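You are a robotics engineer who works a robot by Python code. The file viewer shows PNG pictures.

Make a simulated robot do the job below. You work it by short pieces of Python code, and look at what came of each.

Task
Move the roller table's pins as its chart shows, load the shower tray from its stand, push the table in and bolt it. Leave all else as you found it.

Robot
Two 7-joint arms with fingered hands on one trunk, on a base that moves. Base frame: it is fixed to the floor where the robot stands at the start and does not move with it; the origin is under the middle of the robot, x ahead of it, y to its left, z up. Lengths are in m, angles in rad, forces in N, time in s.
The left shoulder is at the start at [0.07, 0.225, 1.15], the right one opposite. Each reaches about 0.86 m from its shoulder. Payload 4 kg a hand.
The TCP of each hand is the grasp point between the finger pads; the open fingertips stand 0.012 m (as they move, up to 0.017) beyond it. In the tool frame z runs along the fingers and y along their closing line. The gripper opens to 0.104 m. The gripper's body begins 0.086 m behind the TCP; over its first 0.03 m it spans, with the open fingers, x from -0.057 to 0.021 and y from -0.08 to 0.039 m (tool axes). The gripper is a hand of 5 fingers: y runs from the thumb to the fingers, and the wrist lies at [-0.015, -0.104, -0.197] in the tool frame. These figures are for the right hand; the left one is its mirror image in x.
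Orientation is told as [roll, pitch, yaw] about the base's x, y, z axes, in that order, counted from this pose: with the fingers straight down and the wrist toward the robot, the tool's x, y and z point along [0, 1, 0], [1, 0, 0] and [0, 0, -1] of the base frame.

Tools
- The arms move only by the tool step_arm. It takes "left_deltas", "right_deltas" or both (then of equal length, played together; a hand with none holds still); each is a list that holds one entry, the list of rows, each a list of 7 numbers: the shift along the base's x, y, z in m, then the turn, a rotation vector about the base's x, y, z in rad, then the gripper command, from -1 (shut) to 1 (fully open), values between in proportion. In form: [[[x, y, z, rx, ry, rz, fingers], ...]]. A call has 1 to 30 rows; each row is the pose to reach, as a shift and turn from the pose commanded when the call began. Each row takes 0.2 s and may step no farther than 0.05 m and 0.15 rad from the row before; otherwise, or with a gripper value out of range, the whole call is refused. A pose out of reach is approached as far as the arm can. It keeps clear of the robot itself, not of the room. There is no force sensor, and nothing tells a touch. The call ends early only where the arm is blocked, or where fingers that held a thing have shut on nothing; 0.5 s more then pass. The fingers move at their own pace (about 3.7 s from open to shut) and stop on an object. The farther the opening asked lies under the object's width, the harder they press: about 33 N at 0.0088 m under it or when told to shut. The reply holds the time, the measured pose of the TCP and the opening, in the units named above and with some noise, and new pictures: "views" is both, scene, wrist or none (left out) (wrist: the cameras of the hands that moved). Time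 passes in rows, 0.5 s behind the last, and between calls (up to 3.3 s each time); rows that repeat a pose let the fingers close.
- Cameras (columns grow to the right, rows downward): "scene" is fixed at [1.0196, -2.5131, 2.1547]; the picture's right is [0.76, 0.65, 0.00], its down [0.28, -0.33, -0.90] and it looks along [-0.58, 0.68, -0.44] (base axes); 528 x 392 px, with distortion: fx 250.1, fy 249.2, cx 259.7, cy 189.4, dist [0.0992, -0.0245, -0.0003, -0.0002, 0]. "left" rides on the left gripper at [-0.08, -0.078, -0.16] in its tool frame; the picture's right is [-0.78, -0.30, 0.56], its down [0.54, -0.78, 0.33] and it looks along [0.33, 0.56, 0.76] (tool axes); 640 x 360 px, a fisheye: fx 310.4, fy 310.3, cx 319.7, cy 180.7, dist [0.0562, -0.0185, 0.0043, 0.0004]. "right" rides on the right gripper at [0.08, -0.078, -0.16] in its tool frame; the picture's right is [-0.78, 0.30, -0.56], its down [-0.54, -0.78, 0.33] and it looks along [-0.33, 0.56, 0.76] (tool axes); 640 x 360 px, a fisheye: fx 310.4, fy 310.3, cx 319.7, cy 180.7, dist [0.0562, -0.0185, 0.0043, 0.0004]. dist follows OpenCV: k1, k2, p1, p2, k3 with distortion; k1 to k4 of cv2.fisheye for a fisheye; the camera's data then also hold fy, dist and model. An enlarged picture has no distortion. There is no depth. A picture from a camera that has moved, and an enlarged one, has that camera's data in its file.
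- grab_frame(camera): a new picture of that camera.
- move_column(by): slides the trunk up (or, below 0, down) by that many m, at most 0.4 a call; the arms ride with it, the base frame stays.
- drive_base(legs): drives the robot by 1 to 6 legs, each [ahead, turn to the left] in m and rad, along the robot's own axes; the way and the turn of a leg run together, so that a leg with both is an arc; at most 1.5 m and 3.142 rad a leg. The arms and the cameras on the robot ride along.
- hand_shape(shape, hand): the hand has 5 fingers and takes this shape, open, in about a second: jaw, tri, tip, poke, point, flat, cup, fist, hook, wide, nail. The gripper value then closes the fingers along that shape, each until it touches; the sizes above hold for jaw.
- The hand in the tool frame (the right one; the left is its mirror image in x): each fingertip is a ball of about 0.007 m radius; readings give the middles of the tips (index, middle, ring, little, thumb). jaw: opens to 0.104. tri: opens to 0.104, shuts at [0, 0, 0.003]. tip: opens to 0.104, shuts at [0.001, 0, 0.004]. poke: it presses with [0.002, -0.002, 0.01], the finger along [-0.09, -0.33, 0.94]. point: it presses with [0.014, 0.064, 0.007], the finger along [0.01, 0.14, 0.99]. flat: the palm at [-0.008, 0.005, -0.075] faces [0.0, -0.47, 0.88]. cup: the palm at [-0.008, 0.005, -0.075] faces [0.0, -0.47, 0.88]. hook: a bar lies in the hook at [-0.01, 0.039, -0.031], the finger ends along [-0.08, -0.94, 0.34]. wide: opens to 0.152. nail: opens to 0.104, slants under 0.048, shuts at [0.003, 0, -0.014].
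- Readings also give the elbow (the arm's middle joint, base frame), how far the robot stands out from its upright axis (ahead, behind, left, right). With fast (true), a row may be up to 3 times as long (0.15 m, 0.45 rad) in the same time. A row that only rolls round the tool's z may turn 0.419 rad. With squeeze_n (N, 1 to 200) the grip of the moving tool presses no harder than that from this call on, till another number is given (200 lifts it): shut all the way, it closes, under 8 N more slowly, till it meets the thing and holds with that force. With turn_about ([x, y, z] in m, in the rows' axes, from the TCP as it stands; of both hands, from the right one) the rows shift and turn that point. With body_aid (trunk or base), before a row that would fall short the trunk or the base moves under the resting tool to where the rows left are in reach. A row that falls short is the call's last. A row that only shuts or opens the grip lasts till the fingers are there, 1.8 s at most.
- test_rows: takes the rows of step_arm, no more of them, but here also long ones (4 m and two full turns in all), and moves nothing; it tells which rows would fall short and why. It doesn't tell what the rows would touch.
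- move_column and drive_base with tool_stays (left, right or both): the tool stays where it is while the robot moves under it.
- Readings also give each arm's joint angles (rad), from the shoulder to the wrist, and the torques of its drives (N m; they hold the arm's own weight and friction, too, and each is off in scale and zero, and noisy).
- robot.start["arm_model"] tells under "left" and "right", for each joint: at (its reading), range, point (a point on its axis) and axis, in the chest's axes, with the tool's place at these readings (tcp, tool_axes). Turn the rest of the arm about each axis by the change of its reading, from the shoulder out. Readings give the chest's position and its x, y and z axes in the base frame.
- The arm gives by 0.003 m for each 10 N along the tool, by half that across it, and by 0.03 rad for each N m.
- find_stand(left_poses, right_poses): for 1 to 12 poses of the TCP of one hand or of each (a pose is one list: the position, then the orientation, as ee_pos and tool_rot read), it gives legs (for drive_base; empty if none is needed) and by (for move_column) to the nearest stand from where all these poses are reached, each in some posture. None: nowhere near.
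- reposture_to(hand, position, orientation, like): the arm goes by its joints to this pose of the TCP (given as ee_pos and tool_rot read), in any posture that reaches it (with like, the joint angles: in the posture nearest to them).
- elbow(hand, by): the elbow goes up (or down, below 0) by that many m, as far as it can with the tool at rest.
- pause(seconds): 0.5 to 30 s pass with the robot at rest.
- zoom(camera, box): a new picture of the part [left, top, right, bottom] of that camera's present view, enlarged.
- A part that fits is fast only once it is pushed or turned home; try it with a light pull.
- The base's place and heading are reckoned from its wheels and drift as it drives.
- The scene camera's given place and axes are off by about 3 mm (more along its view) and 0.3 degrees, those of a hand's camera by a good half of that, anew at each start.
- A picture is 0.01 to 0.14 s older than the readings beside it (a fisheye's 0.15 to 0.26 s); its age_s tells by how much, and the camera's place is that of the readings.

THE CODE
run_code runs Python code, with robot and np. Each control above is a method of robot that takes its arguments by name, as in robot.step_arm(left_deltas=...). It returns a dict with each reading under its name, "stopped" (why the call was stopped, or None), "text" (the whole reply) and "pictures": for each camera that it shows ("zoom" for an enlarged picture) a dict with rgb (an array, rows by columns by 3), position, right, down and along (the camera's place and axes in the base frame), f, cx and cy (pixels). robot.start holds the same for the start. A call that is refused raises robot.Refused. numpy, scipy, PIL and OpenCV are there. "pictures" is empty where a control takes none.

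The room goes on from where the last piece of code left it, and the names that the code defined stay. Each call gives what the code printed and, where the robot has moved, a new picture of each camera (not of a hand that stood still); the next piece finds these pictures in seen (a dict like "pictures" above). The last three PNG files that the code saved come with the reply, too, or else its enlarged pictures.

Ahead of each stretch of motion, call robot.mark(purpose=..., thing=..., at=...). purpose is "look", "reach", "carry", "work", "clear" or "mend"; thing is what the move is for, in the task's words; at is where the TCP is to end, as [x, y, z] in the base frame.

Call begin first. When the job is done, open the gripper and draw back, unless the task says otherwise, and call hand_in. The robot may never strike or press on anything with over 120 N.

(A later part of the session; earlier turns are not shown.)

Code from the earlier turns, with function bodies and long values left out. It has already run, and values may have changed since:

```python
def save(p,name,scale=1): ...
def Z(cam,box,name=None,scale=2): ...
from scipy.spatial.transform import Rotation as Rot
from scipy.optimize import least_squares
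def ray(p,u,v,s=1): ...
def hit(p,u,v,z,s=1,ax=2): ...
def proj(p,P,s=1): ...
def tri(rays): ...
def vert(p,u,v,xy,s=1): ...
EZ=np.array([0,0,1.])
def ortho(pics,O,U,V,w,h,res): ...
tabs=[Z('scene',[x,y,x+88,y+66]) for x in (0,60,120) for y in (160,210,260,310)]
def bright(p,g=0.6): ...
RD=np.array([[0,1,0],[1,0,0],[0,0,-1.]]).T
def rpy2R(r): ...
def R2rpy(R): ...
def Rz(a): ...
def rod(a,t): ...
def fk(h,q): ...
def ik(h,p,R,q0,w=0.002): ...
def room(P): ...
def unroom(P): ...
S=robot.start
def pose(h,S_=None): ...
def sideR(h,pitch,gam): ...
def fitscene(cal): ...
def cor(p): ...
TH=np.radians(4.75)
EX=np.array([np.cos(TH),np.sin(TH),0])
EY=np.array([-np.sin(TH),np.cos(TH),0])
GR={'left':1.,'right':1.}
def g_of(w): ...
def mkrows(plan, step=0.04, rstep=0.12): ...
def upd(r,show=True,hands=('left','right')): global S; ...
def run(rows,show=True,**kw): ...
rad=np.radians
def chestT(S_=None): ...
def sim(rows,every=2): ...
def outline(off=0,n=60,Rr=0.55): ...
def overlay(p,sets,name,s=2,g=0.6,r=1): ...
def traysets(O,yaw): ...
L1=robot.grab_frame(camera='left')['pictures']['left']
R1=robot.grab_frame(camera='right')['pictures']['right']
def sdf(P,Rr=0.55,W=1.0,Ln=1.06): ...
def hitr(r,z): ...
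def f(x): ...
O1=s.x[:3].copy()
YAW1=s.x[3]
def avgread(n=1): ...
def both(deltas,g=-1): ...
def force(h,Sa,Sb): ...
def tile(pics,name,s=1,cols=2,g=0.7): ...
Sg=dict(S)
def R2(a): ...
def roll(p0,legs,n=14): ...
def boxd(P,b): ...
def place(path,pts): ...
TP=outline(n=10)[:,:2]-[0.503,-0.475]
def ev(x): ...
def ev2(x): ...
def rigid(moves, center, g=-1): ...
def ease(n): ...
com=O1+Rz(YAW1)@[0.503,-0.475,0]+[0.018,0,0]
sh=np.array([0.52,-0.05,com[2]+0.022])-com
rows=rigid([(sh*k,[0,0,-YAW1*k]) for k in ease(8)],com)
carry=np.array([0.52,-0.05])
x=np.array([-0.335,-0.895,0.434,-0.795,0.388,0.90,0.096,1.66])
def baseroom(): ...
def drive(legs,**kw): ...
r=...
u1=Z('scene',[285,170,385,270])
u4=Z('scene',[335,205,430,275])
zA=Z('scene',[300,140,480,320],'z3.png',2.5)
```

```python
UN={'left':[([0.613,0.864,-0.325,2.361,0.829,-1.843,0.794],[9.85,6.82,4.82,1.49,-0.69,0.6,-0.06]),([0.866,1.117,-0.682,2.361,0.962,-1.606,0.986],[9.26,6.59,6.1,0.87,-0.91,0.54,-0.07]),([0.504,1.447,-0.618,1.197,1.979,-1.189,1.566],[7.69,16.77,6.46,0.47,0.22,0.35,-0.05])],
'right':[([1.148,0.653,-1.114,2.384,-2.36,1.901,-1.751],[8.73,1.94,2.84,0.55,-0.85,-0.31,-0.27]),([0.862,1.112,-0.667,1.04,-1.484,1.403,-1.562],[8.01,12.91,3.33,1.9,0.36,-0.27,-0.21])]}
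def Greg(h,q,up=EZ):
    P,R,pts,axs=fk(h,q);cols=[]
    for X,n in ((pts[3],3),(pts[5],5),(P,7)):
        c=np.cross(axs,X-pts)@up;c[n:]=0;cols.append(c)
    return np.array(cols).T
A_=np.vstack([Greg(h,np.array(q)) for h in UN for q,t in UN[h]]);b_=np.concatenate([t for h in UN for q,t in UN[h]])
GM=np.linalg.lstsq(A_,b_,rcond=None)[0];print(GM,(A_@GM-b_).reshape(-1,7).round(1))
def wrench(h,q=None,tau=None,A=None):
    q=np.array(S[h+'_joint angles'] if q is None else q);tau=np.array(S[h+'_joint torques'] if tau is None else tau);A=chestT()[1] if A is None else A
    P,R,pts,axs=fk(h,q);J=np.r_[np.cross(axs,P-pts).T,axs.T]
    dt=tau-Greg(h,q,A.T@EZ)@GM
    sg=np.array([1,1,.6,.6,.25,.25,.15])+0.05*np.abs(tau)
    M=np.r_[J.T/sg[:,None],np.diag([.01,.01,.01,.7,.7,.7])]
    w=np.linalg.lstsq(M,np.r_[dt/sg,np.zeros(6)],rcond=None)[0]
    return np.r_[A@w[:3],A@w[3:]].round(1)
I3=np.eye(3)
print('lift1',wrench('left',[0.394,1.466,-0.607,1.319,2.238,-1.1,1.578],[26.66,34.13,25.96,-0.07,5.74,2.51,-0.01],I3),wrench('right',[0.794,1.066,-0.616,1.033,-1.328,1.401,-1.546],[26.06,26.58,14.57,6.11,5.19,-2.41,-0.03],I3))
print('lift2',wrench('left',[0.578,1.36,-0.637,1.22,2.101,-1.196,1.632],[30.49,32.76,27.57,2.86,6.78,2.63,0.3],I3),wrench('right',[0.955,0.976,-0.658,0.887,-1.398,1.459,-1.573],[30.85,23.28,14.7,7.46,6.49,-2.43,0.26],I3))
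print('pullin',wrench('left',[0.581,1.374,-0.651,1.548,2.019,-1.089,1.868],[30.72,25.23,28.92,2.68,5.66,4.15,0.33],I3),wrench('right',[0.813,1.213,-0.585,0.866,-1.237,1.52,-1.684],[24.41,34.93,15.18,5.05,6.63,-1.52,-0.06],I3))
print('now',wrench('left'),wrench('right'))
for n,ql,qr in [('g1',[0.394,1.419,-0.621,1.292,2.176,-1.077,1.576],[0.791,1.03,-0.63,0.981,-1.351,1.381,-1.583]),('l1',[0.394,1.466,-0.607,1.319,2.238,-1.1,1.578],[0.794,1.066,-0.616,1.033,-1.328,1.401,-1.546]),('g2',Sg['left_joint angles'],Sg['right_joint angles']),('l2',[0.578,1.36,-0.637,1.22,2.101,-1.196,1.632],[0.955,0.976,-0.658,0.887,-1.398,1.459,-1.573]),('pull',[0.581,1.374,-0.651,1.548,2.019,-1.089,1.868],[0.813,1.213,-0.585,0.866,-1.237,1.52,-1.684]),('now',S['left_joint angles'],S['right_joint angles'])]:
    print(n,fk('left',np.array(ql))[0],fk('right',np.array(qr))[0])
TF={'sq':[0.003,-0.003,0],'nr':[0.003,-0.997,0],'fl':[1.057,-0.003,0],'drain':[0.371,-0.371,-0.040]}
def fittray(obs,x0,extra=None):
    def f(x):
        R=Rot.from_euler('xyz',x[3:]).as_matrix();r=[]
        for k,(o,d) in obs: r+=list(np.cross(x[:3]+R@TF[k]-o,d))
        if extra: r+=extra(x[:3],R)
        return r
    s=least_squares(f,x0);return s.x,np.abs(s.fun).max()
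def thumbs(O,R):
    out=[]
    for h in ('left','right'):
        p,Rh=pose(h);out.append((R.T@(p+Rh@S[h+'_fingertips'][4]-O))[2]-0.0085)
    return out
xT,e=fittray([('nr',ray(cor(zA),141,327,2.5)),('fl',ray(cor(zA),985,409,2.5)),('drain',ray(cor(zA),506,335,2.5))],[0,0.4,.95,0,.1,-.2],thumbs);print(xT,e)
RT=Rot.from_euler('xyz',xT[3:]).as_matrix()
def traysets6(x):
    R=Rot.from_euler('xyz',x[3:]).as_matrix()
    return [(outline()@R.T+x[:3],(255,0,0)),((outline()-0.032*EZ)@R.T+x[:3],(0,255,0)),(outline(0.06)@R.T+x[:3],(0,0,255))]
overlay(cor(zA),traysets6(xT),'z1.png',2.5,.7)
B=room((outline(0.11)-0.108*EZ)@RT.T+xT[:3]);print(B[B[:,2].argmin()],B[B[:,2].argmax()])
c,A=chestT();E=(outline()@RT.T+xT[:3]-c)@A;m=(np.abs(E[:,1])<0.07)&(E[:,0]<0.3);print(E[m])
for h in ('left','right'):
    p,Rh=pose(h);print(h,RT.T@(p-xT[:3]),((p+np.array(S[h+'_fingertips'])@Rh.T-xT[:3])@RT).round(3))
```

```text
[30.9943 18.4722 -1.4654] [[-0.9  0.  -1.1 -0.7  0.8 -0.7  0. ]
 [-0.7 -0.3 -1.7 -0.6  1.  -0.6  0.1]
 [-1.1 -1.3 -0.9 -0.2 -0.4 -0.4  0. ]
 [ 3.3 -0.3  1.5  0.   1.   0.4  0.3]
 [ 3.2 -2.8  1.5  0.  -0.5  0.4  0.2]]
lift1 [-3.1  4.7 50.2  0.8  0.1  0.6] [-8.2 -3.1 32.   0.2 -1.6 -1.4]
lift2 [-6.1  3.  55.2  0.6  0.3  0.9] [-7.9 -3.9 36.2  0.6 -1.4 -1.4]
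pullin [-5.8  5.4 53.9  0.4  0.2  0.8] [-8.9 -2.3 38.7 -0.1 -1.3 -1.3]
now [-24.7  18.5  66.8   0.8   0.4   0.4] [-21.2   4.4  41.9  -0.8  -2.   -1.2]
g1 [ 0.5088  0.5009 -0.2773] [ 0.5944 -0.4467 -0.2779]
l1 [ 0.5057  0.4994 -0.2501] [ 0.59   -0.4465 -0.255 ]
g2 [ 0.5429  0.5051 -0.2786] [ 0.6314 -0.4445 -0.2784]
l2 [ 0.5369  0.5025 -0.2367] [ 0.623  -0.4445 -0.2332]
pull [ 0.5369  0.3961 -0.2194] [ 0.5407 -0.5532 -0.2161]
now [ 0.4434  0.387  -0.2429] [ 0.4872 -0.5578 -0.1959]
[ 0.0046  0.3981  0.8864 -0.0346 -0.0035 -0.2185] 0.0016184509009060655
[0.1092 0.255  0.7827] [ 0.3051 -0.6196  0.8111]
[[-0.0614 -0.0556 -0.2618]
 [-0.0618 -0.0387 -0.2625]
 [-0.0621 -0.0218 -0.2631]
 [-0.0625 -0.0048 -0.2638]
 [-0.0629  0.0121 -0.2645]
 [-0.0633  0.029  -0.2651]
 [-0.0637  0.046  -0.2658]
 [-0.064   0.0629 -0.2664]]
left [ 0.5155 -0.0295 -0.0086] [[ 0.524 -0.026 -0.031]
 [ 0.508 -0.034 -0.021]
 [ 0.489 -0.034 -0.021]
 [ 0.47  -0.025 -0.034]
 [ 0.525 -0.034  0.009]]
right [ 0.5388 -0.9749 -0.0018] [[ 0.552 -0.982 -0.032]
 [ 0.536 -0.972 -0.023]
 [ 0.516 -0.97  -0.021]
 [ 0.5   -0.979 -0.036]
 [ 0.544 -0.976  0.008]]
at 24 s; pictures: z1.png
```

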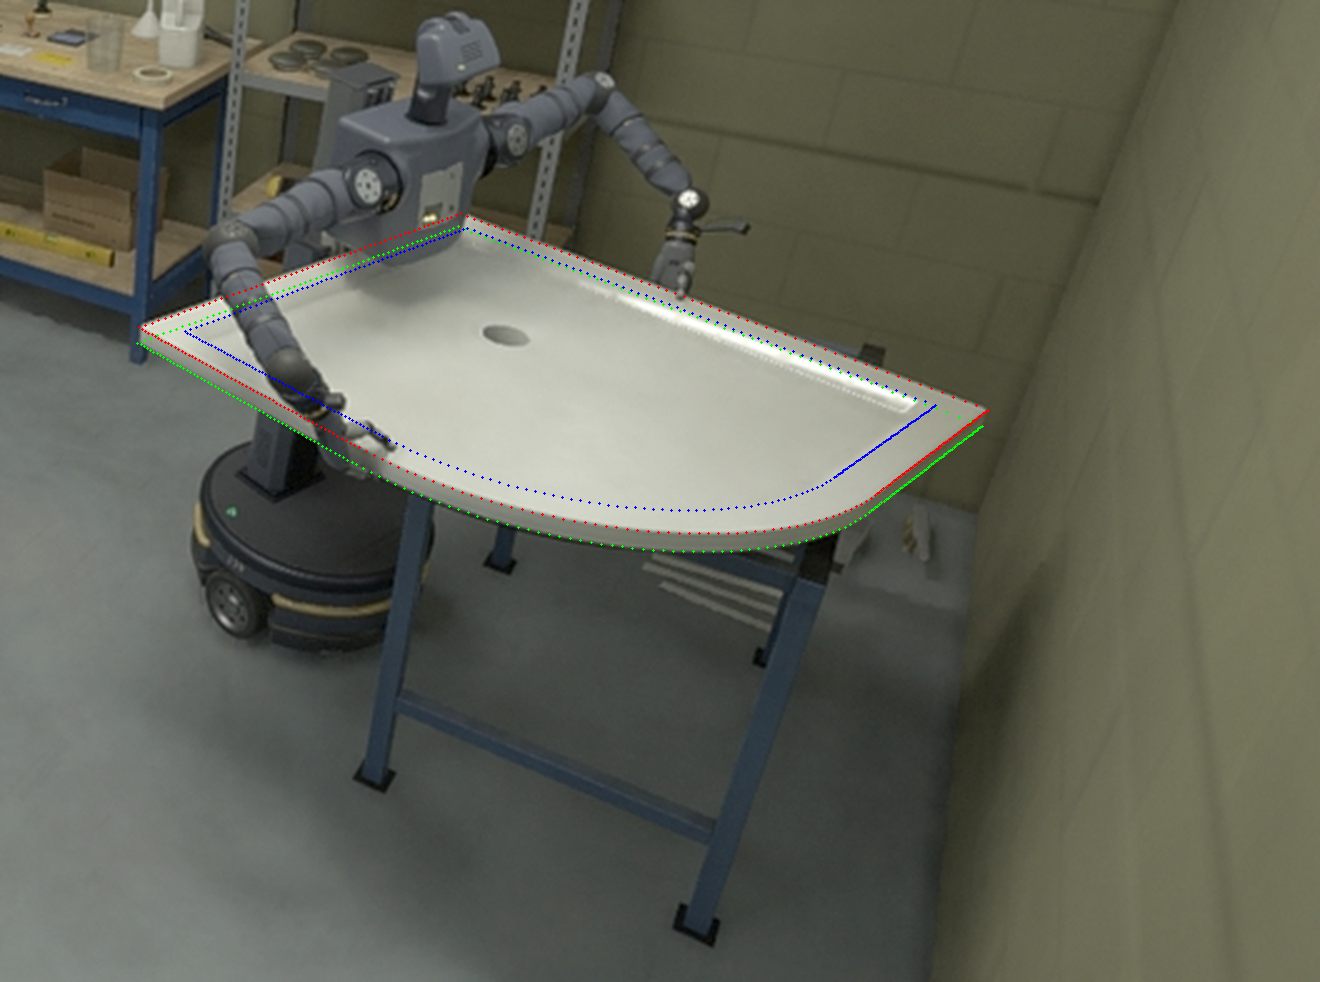

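```python
import re,ast
def cmdpose(h):
    r=robot.test_rows(**{h+'_deltas':[[[0,0,0,0,0,0,GR[h]]]]})
    line=[l for l in r['text'].split('\n') if l.startswith(h+' fingertips at')][0]
    W=np.array(ast.literal_eval(line.split(': ',1)[1]));T=np.array(S[h+'_fingertips'])
    Rr,_=Rot.align_vectors(W-W.mean(0),T-T.mean(0));R=Rr.as_matrix()
    return W.mean(0)-R@T.mean(0),R,r
c,A=chestT();b=S['robot x, y, heading']
for h in ('left','right'):
    p,R,r=cmdpose(h);pm,Rm=pose(h)
    Pf,Rf,_,_=fk(h,np.array(S[h+'_joint angles']))
    Rn=Rz(xT[5])@sideR(h,rad(18),rad(25))
    print(h,'cmd',p,'meas',pm,'upright fk',np.array([b[0],b[1],1.15])+Rz(b[2])@Pf,'tilted fk',c+A@Pf)
    print('  rot vs nominal (tray axes): cmd',Rz(-xT[5])@Rot.from_matrix(R@Rn.T).as_rotvec(),'meas',Rz(-xT[5])@Rot.from_matrix(Rm@Rn.T).as_rotvec())
print(r.keys())
g=robot.grab_frame(camera='scene');print(g.keys(),g['text'])
zb_=Z('scene',[295,222,345,262]);save(bright(zb_,.55),'z1.png',2.5)
```

```text
left cmd [0.5158 0.2612 0.9182] meas [0.5014 0.2573 0.8807] upright fk [0.4346 0.278  0.9071] tilted fk [0.502  0.2593 0.8812]
  rot vs nominal (tray axes): cmd [-0.0359 -0.044  -0.0335] meas [-0.0396  0.0648 -0.0586]
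right cmd [ 0.3141 -0.668   0.9424] meas [ 0.3193 -0.6699  0.9202] upright fk [ 0.247  -0.6491  0.9541] tilted fk [ 0.3198 -0.6692  0.9218]
  rot vs nominal (tray axes): cmd [-0.012  -0.1377  0.0124] meas [-0.0384 -0.1364  0.063 ]
dict_keys(['stopped', 'text', 'every row is in reach', 'right fingertips at the last pose, as now bent (base frame)', 'pictures'])
dict_keys(['stopped', 'text', 'taken', 'pictures']) taken
at 24 s; pictures: scene, z1.png
```

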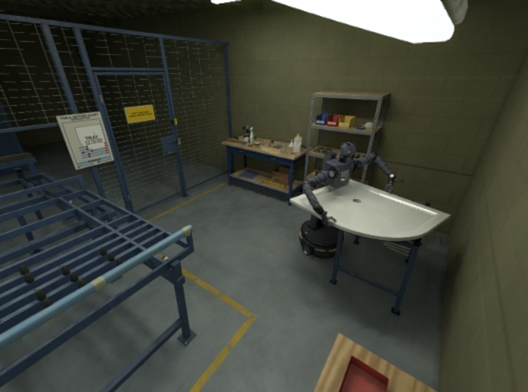

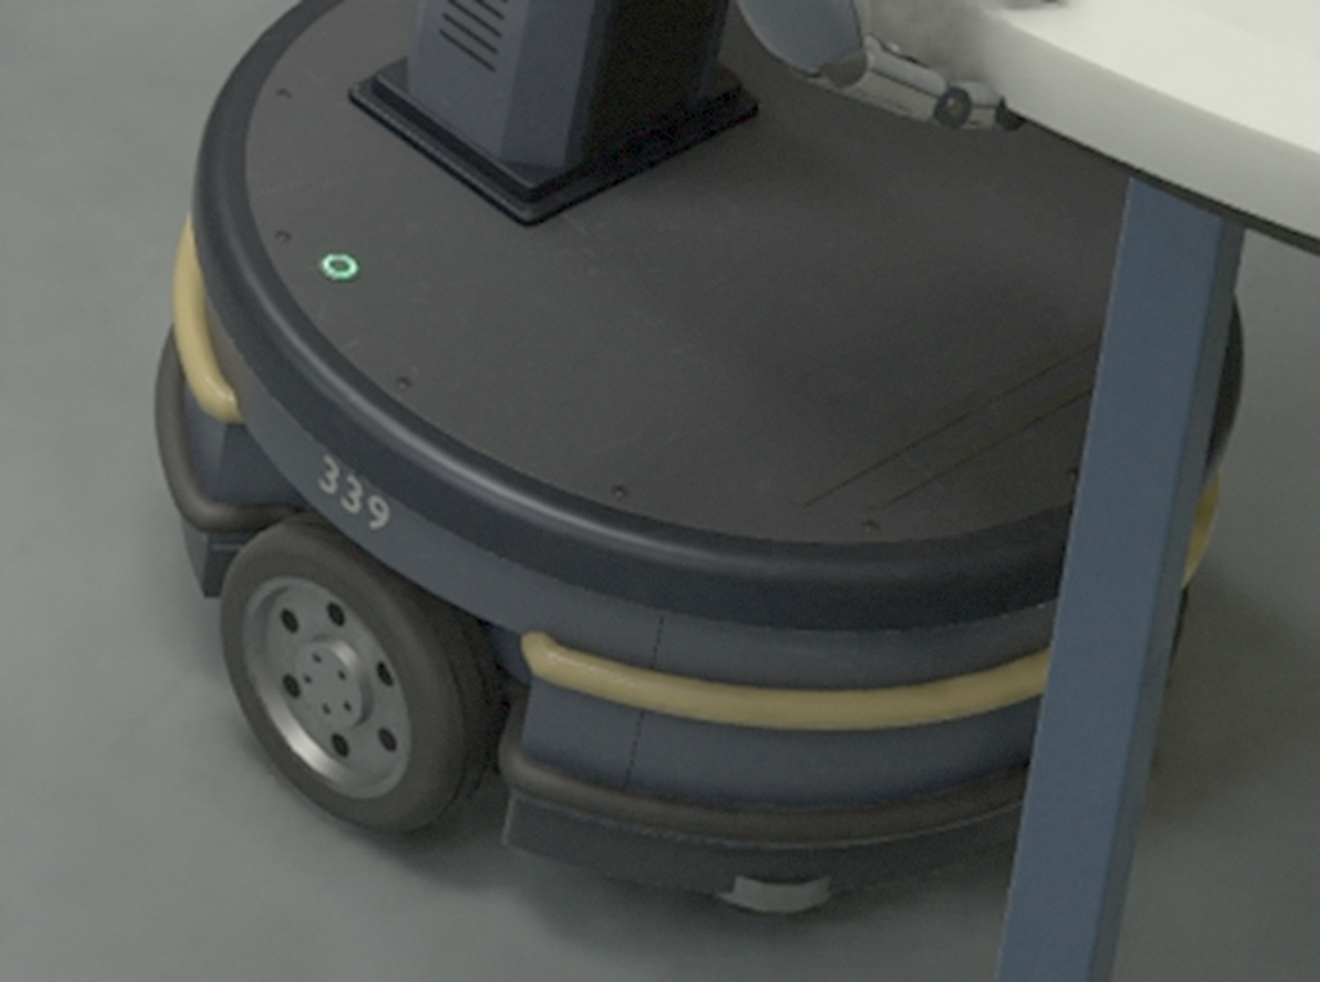

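```python
Ot=np.array([xT[0]+0.01,xT[1],0.892]);yawt=xT[5]
tgt={'left':Ot+Rz(yawt)@[0.522,-0.026,-0.016],'right':Ot+Rz(yawt)@[0.535,-0.977,-0.014]}
robot.mark(purpose='mend',thing='shower tray',at=tgt['left'].tolist())
rows={}
for h in tgt:
    p,R,_=cmdpose(h);rv=Rot.from_matrix(Rz(yawt)@sideR(h,rad(18),rad(25))@R.T).as_rotvec();print(tgt[h]-p,rv)
    rows[h+'_deltas']=[[[*map(float,(tgt[h]-p)*k),*map(float,rv*k),-1] for k in np.linspace(0,1,13)[1:]]]
r=run(rows)
print(S['chest position'],S['chest axes']);print(wrench('left'),wrench('right'))
print(S['left_fingertips'],S['right_fingertips'])
zA=Z('scene',[300,140,480,320],'z3.png',2.5)
```

```text
[ 0.0028 -0.0017 -0.0422] [0.0446 0.0351 0.0335]
[ 0.011  -0.0036 -0.0644] [ 0.0416  0.1318 -0.0124]
t 24.1 stopped stopped in row 1 (right hand): the arm was blocked; the commanded pose is now the measured one base [-0.0921, 0.0097, -0.242] chest z 1.1473
  left [0.4518, 0.2869, 0.9263] [-0.795, 1.294, 0.968] w 0.0136 q [0.469, 1.682, -0.838, 1.752, 2.384, -0.81, 1.574] tau [26.96, 20.47, 28.91, 0.03, 6.14, 6.83, 0.01] el [0.1111, 0.5322, 1.1726]
  right [0.2567, -0.6391, 0.9487] [1.036, 1.225, -1.139] w 0.0191 q [0.881, 1.457, -1.011, 1.061, -0.782, 1.312, -1.936] tau [19.71, 25.8, 16.82, 1.51, 7.33, -3.96, -0.34] el [-0.1095, -0.5568, 1.1225]
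  NOTE ["left joints allow a turn about the tool's z of: [0.698, -1.396]", "right joints allow a turn about the tool's z of: [0.349, -0.873]", 'stopped in row 1 (right hand): the arm was blocked; the commanded pose is now the measured one']
[-0.1007, 0.0097, 1.1473] [[0.9707, -0.2401, 0.0077], [0.2401, 0.9708, 0.0016], [-0.0078, 0.0003, 1.0]]
[ 15.1 -10.2  46.4   0.5  -1.    0.8] [ 1.   5.2 29.  -1.3 -2.8 -2.4]
[[-0.0057, 0.0256, 0.0059], [0.0096, 0.0138, 0.006], [0.0283, 0.0164, 0.0007], [0.0436, 0.0315, -0.0129], [-0.0037, -0.0149, 0.0017]] [[0.0067, 0.0297, 0.0055], [-0.0101, 0.0173, 0.0063], [-0.0283, 0.0165, -0.0001], [-0.044, 0.0297, -0.0127], [0.0031, -0.0104, -0.0008]]
at 24 s; pictures: scene, right, left, z3.png
```

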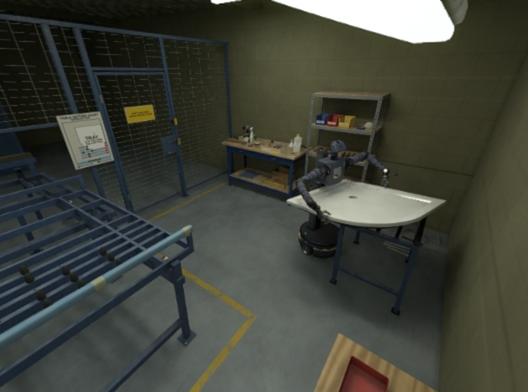

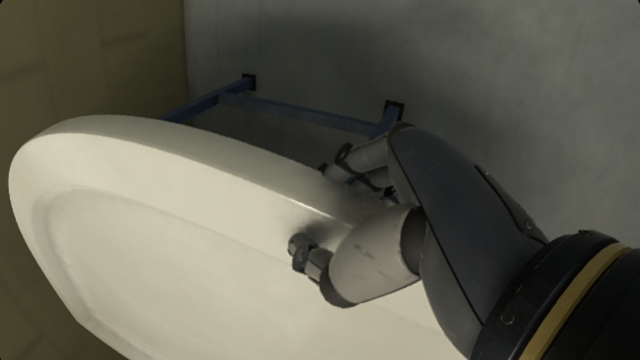

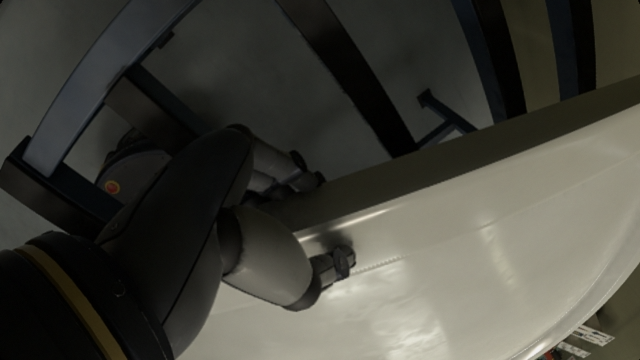

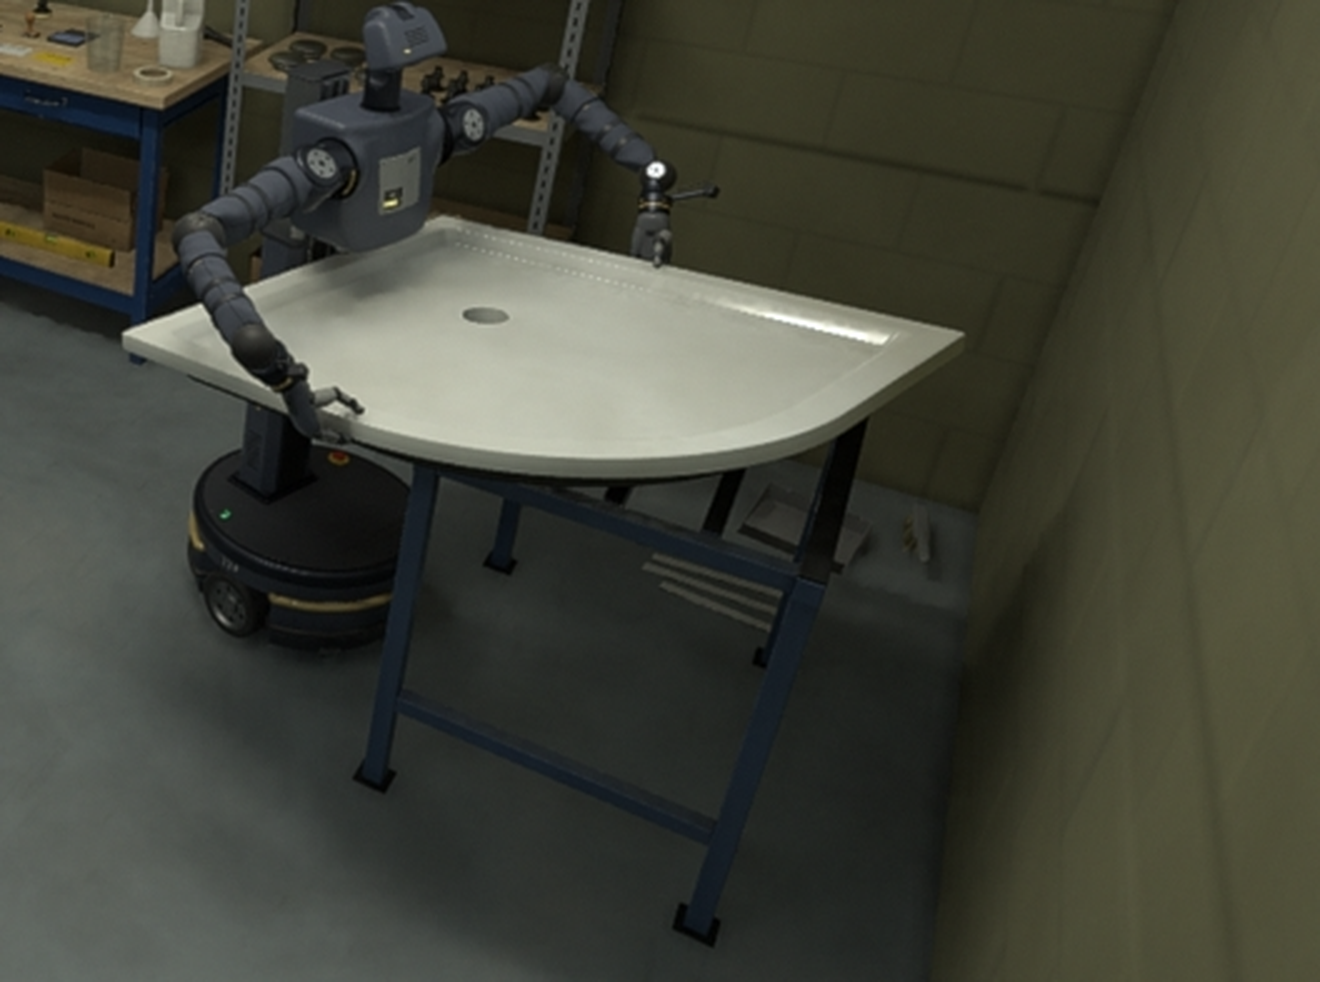

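```python
def status():
    c,A=chestT();b=S['robot x, y, heading'];print(' lean',(Rz(-b[2])@A[:,2])[:2],'chest off',(Rz(-b[2])@(c-[b[0],b[1],0])))
    for h in ('left','right'):
        p,R,_=cmdpose(h);pm,Rm=pose(h);Rn=Rz(b[2])@sideR(h,rad(18),rad(25))
        print(' ',h,'cmd',Rz(-b[2])@(p-[b[0],b[1],0]),'meas',Rz(-b[2])@(pm-[b[0],b[1],0]),'rot cmd',(Rz(-b[2])@Rot.from_matrix(R@Rn.T).as_rotvec()).round(3),'meas',(Rz(-b[2])@Rot.from_matrix(Rm@Rn.T).as_rotvec()).round(3),'F',wrench(h))
        print('    tips y',[t[1] for t in S[h+'_fingertips']],'thumb x',S[h+'_fingertips'][4][0])
status()
upd(robot.pause(seconds=1.5));status()
zA=Z('scene',[300,140,480,320],'z3.png',2.5)
```

```text
lean [-0.0076 -0.0016] chest off [-0.0083 -0.0021  1.1473]
  left cmd [0.5126 0.3865 0.8902] meas [0.4616 0.3995 0.9263] rot cmd [-0.054  0.03  -0.034] meas [-0.055 -0.096 -0.017] F [ 15.1 -10.2  46.4   0.5  -1.    0.8]
    tips y [0.0256, 0.0138, 0.0164, 0.0315, -0.0149] thumb x -0.0037
  right cmd [ 0.558  -0.5565  0.9275] meas [ 0.4941 -0.5463  0.9487] rot cmd [-0.019 -0.128  0.08 ] meas [ 0.035 -0.191  0.104] F [ 1.   5.2 29.  -1.3 -2.8 -2.4]
    tips y [0.0297, 0.0173, 0.0165, 0.0297, -0.0104] thumb x 0.0031
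t 25.0 stopped stopped (left hand): the arm was blocked; the commanded pose is now the measured one base [-0.0906, 0.0071, -0.244] chest z 1.1502
  left [0.5415, 0.2762, 0.895] [-0.525, 1.341, 1.22] w 0.0148 q [0.677, 1.484, -0.911, 1.552, 2.238, -0.981, 1.662] tau [29.03, 19.85, 28.38, 7.08, 8.12, 1.78, -0.54] el [0.1487, 0.5181, 1.1188]
  right [0.3246, -0.6433, 0.9082] [0.814, 1.249, -1.276] w 0.0204 q [1.031, 1.328, -1.133, 0.925, -0.853, 1.381, -1.981] tau [23.93, 13.55, 16.52, 4.82, 8.66, 0.75, -0.87] el [-0.066, -0.5543, 1.1032]
 lean [0.0411 0.0013] chest off [0.0457 0.0038 1.1502]
  left cmd [0.5574 0.4037 0.8966] meas [0.5484 0.4138 0.895 ] rot cmd [-0.079  0.    -0.027] meas [-0.085 -0.019 -0.021] F [-7.  -5.3 56.5 -0.  -0.3  0.4]
    tips y [0.0285, 0.0138, 0.0137, 0.0317, -0.014] thumb x -0.004
  right cmd [ 0.5815 -0.5428  0.9101] meas [ 0.56   -0.5308  0.9082] rot cmd [ 0.021 -0.115  0.073] meas [ 0.024 -0.115  0.179] F [-1.8  9.9 33.8  0.3 -2.1 -0.6]
    tips y [0.0314, 0.018, 0.0165, 0.0265, -0.0079] thumb x 0.0076
at 25 s; pictures: scene, right, left, z3.png
```

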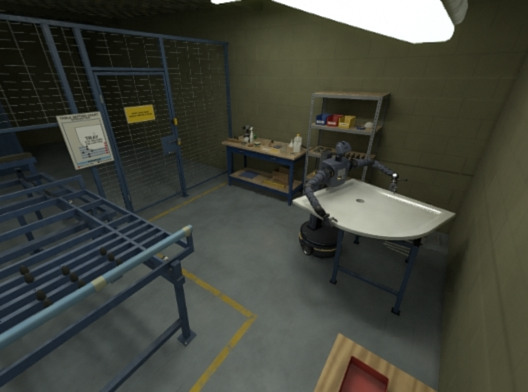

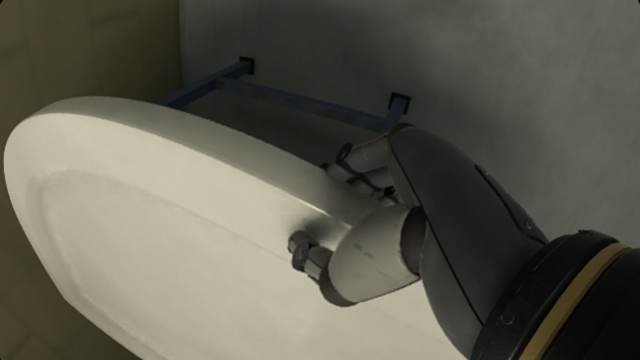

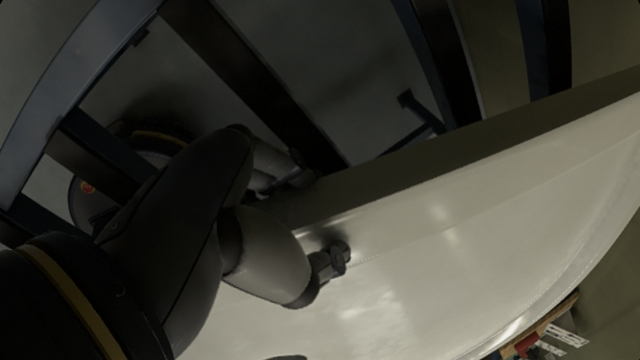

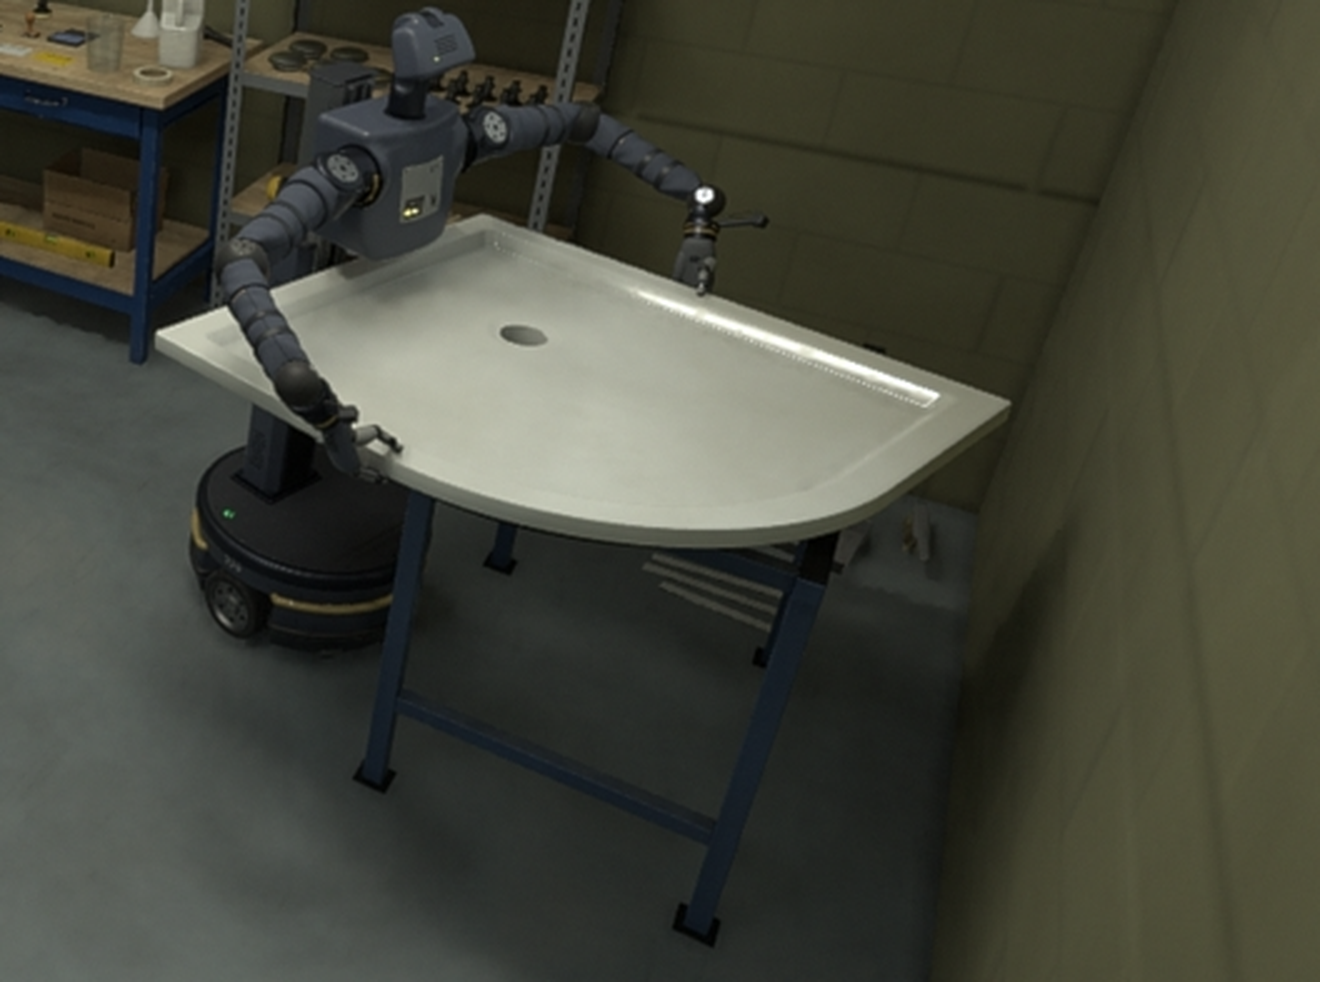

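```python
pl,pr=pose('left')[0],pose('right')[0];mid=(pl+pr)/2;dv=(pl-pr)*[1,1,0];dv/=np.linalg.norm(dv)
tgt={'left':np.r_[(mid+dv*0.4745)[:2],0.872],'right':np.r_[(mid-dv*0.4745)[:2],0.874]}
yawt=np.arctan2(dv[1],dv[0])-np.pi/2;print(yawt)
robot.mark(purpose='mend',thing='shower tray',at=tgt['left'].tolist())
rows={}
for h in tgt:
    p,R,_=cmdpose(h);rv=Rot.from_matrix(Rz(yawt)@sideR(h,rad(18),rad(25))@R.T).as_rotvec();print(tgt[h]-p,rv)
    rows[h+'_deltas']=[[[*map(float,(tgt[h]-p)*k),*map(float,rv*j),-1] for k,j in ((.6,.3),(1,.6),(1,.9),(1,1))]]
r=run(rows);status()
zA=Z('scene',[300,140,480,320],'z3.png',2.5)
```

```text
-0.2316543342453159
[-0.0058  0.014  -0.0246] [ 0.0765 -0.0189  0.0389]
[-0.0184  0.0147 -0.0361] [ 0.0062  0.1166 -0.0605]
t 27.9 stopped None base [-0.0907, 0.0071, -0.244] chest z 1.1468
  left [0.5367, 0.2887, 0.8787] [-0.545, 1.301, 1.265] w 0.0116 q [0.703, 1.363, -0.916, 1.431, 2.098, -0.986, 1.745] tau [14.73, 5.98, 11.11, 4.12, 1.16, 2.48, -0.33] el [0.1701, 0.5051, 1.0892]
  right [0.315, -0.6353, 0.8818] [0.521, 1.295, -1.669] w 0.0161 q [1.042, 1.199, -1.161, 0.799, -0.934, 1.368, -1.836] tau [11.85, -3.05, 4.84, 5.63, 2.69, -1.99, -0.48] el [-0.0302, -0.547, 1.0875]
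  NOTE ["left joints allow a turn about the tool's z of: [0.698, -1.222]", "right joints allow a turn about the tool's z of: [0.349, -1.047]"]
 lean [-0.0036 -0.0005] chest off [-0.0035  0.0013  1.1468]
  left cmd [0.5482 0.4157 0.8727] meas [0.5408 0.4248 0.8787] rot cmd [-0.036 -0.011  0.024] meas [-0.045 -0.03   0.042] F [ 12.8 -13.6   4.8   0.7  -0.2  -0.2]
    tips y [0.0172, 0.0036, 0.004, 0.0171, -0.0212] thumb x -0.0034
  right cmd [ 0.5604 -0.5323  0.8736] meas [ 0.5489 -0.5254  0.8818] rot cmd [-0.021  0.002  0.03 ] meas [ 0.04  -0.022  0.065] F [16.1  9.5 -8.4  0.3 -1.9 -0.2]
    tips y [0.0177, 0.0057, 0.0078, 0.0193, -0.019] thumb x 0.0034
at 28 s; pictures: scene, right, left, z3.png
```

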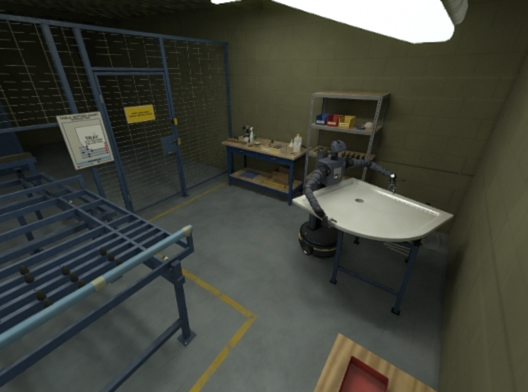

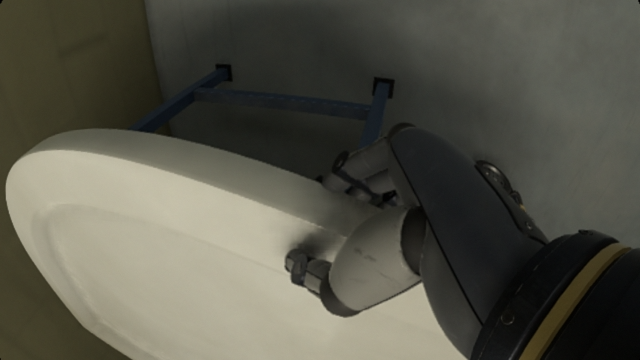

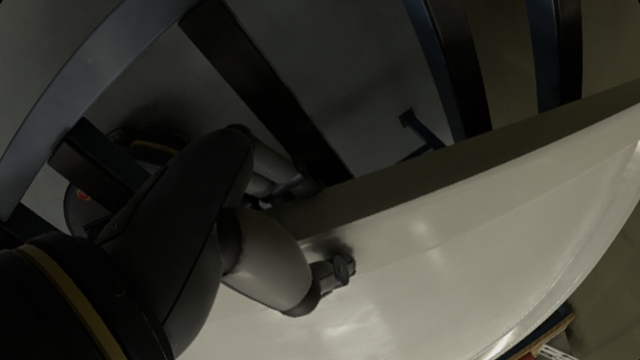

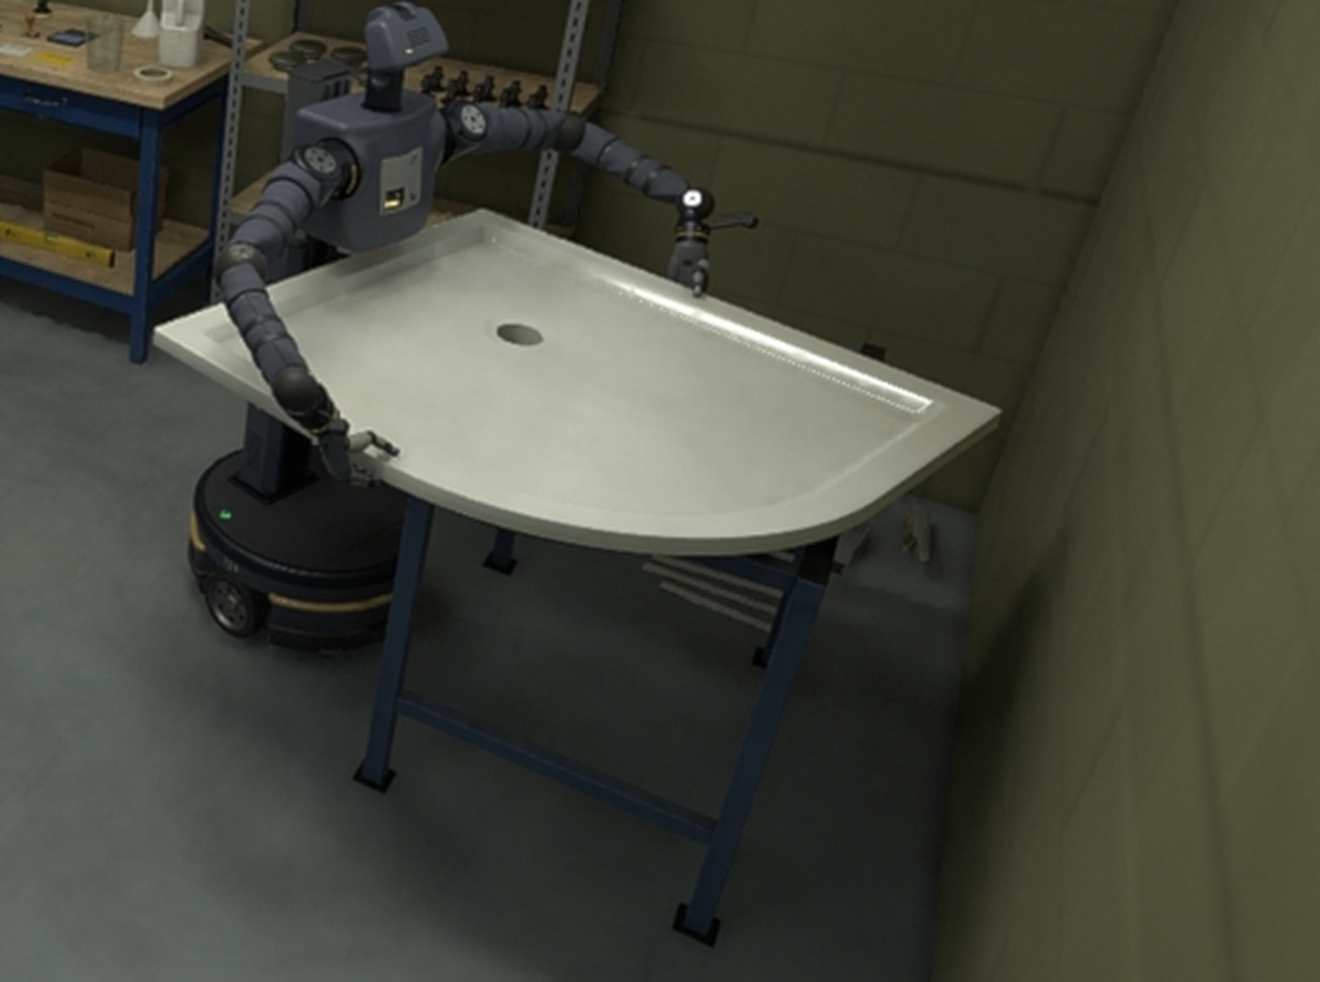

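```python
xT,e=fittray([('nr',ray(cor(zA),154,328,2.5)),('fl',ray(cor(zA),1001,409,2.5)),('sq',ray(cor(zA),484,207,2.5)),('drain',ray(cor(zA),519,334,2.5))],xT,thumbs);print(xT,e,room(xT[:3]+Rz(xT[5])@[.503,-.475,0]))
def rob(P):
    b=S['robot x, y, heading'];return np.array([b[0],b[1],0])+Rz(b[2])@P
def hd(): return S['robot x, y, heading'][2]
CMD={}
_pose=pose
def mk(plan,**kw):
    # rows counted from the commanded pose
    global pose
    C={h:cmdpose(h)[:2] for h in plan}
    pose=lambda h,S_=None:C[h]
    try: return mkrows(plan,**kw)
    finally: pose=_pose
plan={}
for h in ('left','right'):
    s_=1 if h=='left' else -1
    p,R,_=cmdpose(h);A=Rz(xT[5])
    plan[h]=[(p,R,g_of(0.075),1),
      (p+A@[-0.02,s_*0.05,0.012],A@sideR(h,rad(32),rad(25)),g_of(0.085),3),
      (p+A@[-0.06,s_*0.045,0.12],A@sideR(h,rad(52),rad(20)),g_of(0.085)),
      (rob([0.45,s_*0.24,1.02]),Rz(hd()+s_*rad(15))@RD,g_of(0.085))]
rows=mk(plan);print(len(rows['left_deltas'][0]));print(robot.test_rows(**rows)['text']);sim(rows,4)
tabs_c=[cor(t) for t in tabs]
im=ortho(tabs_c,-2.6*EX-3.0*EY+0.83*EZ,EY,EX,900,1150,0.002)
save(np.clip(im*1.6,0,255).astype(np.uint8),'z2.png')
```

```text
[ 0.0356  0.4506  0.8926  0.002  -0.     -0.2603] 0.004004594764398517 [ 0.3867 -0.1704  0.8926]
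22
every row is in reach
left fingertips at the last pose, as now bent (base frame): [[0.421, 0.126, 1.015], [0.407, 0.142, 1.018], [0.408, 0.159, 1.022], [0.42, 0.174, 1.033], [0.383, 0.128, 1.018]]
right fingertips at the last pose, as now bent (base frame): [[0.307, -0.337, 1.015], [0.289, -0.346, 1.017], [0.282, -0.362, 1.022], [0.284, -0.382, 1.033], [0.273, -0.323, 1.02]]
left
0 [ 0.71  1.36 -0.92  1.42  2.1  -0.99  1.74] 0.0 el [0.209 0.489 1.09 ] lowtip [0.517 0.255 0.859]
4 [ 0.81  1.48 -0.91  1.56  1.74 -1.12  1.86] 0.0 el [0.19  0.504 1.124] lowtip [0.511 0.32  0.893]
8 [ 0.97  1.56 -0.78  1.82  1.51 -1.46  1.93] 0.0 el [0.173 0.513 1.149] lowtip [0.475 0.335 0.99 ]
12 [ 0.99  1.59 -0.76  2.    1.43 -1.47  1.66] 0.0 el [0.165 0.516 1.155] lowtip [0.457 0.323 1.007]
16 [ 1.04  1.47 -0.73  2.2   1.29 -1.58  1.48] 0.0 el [0.194 0.503 1.138] lowtip [0.462 0.222 1.017]
20 [ 1.18  1.16 -0.81  2.34  1.12 -1.79  1.33] 0.0 el [0.273 0.444 1.105] lowtip [0.433 0.128 1.021]
21 [ 1.22  1.06 -0.86  2.35  1.08 -1.84  1.3 ] 0.0 el [0.295 0.42  1.1  ] lowtip [0.426 0.101 1.022]
right
0 [ 1.04  1.2  -1.16  0.8  -0.94  1.37 -1.83] 0.0 el [-0.079 -0.543  1.086] lowtip [ 0.219 -0.647  0.861]
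4 [ 1.13  1.4  -1.19  1.07 -1.21  1.28 -1.7 ] 0.0 el [-0.134 -0.546  1.121] lowtip [ 0.17  -0.69   0.894]
8 [ 1.31  1.5  -1.09  1.41 -1.57  1.51 -1.57] 0.0 el [-0.164 -0.543  1.145] lowtip [ 0.143 -0.679  0.992]
12 [ 1.33  1.53 -1.08  1.67 -1.67  1.51 -1.77] 0.0 el [-0.172 -0.541  1.149] lowtip [ 0.207 -0.63   1.008]
16 [ 1.36  1.48 -1.06  2.01 -1.79  1.56 -1.84] 0.0 el [-0.157 -0.544  1.147] lowtip [ 0.226 -0.529  1.018]
20 [ 1.44  1.17 -1.1   2.28 -1.93  1.76 -1.79] 0.0 el [-0.057 -0.546  1.138] lowtip [ 0.258 -0.391  1.022]
21 [ 1.47  1.04 -1.13  2.31 -1.96  1.83 -1.77] 0.0 el [-0.014 -0.538  1.138] lowtip [ 0.269 -0.351  1.022]
at 28 s; pictures: scene, z2.png
```

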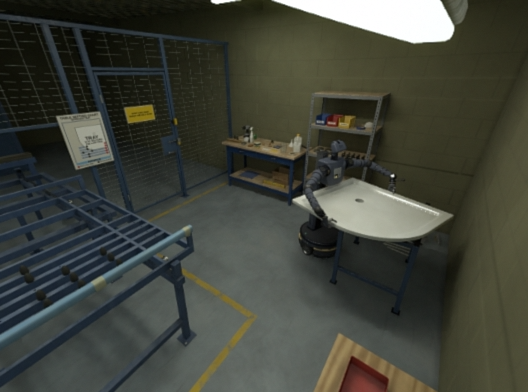

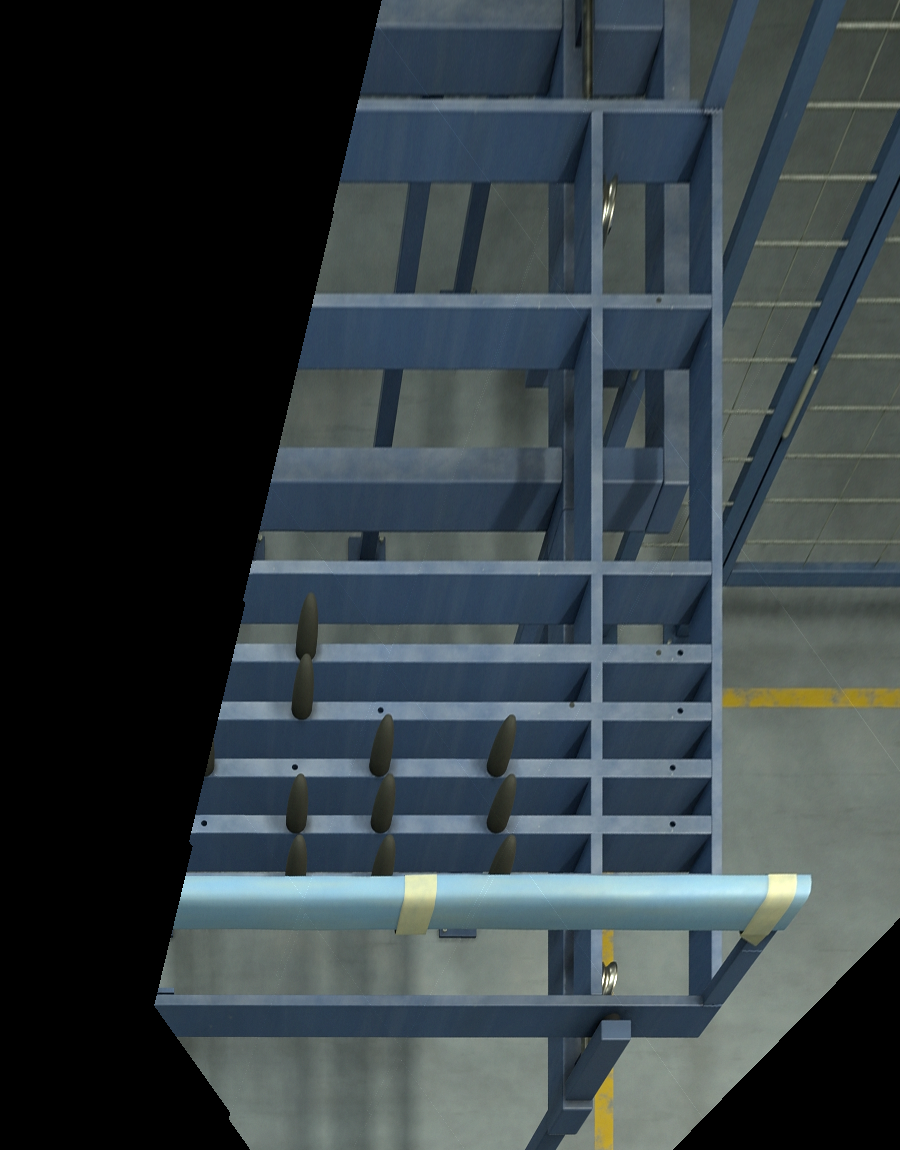

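```python
robot.mark(purpose='clear',thing='shower tray',at=plan['left'][-1][0].tolist())
r=run(rows)
TIM=[]
def leg(a,t,**kw):
    t0=S['time'];b0=baseroom();r=drive([[a,t]],**kw);TIM.append((a,t,round(S['time']-t0,2)));print('  took',TIM[-1],'expected pose',roll(b0,[[a,t]])[-1]);return r
if r['stopped'] is None:
    robot.mark(purpose='reach',thing='pins',at=unroom([-0.84,-2.24,0.86]).tolist())
    r=leg(-0.17,0)
    zA=Z('scene',[300,140,480,320],'z3.png',2.5)
```

```text
t 33.8 stopped None base [-0.0907, 0.0071, -0.244] chest z 1.1466
  left [0.4057, 0.1306, 1.021] [-0.01, -0.034, 0.011] w 0.0857 q [1.222, 1.019, -0.894, 2.374, 1.002, -1.866, 1.328] tau [10.36, 3.38, 5.64, -0.62, -0.84, 0.28, -0.11] el [0.2735, 0.4333, 1.0928]
  right [0.2875, -0.3341, 1.0196] [-0.005, 0.015, -0.51] w 0.0835 q [1.433, 1.08, -1.126, 2.347, -2.035, 1.78, -1.758] tau [7.34, 1.9, 3.6, -0.7, -0.84, -0.41, -0.23] el [0.0195, -0.5432, 1.1321]
  NOTE ["left joints allow a turn about the tool's z of: [4.189, -1.571]", "right joints allow a turn about the tool's z of: [5.061, -0.873]"]
t 35.8 stopped None base [-0.253, 0.0502, -0.245] chest z 1.1467
  left [0.239, 0.1721, 1.021] [-0.012, -0.033, 0.011] w 0.0857 q [1.22, 1.021, -0.892, 2.374, 1.002, -1.864, 1.33] tau [10.74, 2.81, 5.52, -0.6, -0.88, 0.21, -0.1] el [0.1088, 0.4748, 1.0957]
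  right [0.1188, -0.292, 1.0193] [-0.005, 0.017, -0.515] w 0.0835 q [1.433, 1.08, -1.126, 2.344, -2.033, 1.78, -1.759] tau [7.33, 1.81, 3.33, -1.49, -0.84, -0.31, -0.29] el [-0.1461, -0.5009, 1.1333]
 room pose [-0.248   0.071  -0.3279]
  took (-0.17, 0, 2.0) expected pose [-0.2508  0.0692 -0.3269]
at 36 s; pictures: scene, right, left, z3.png
```

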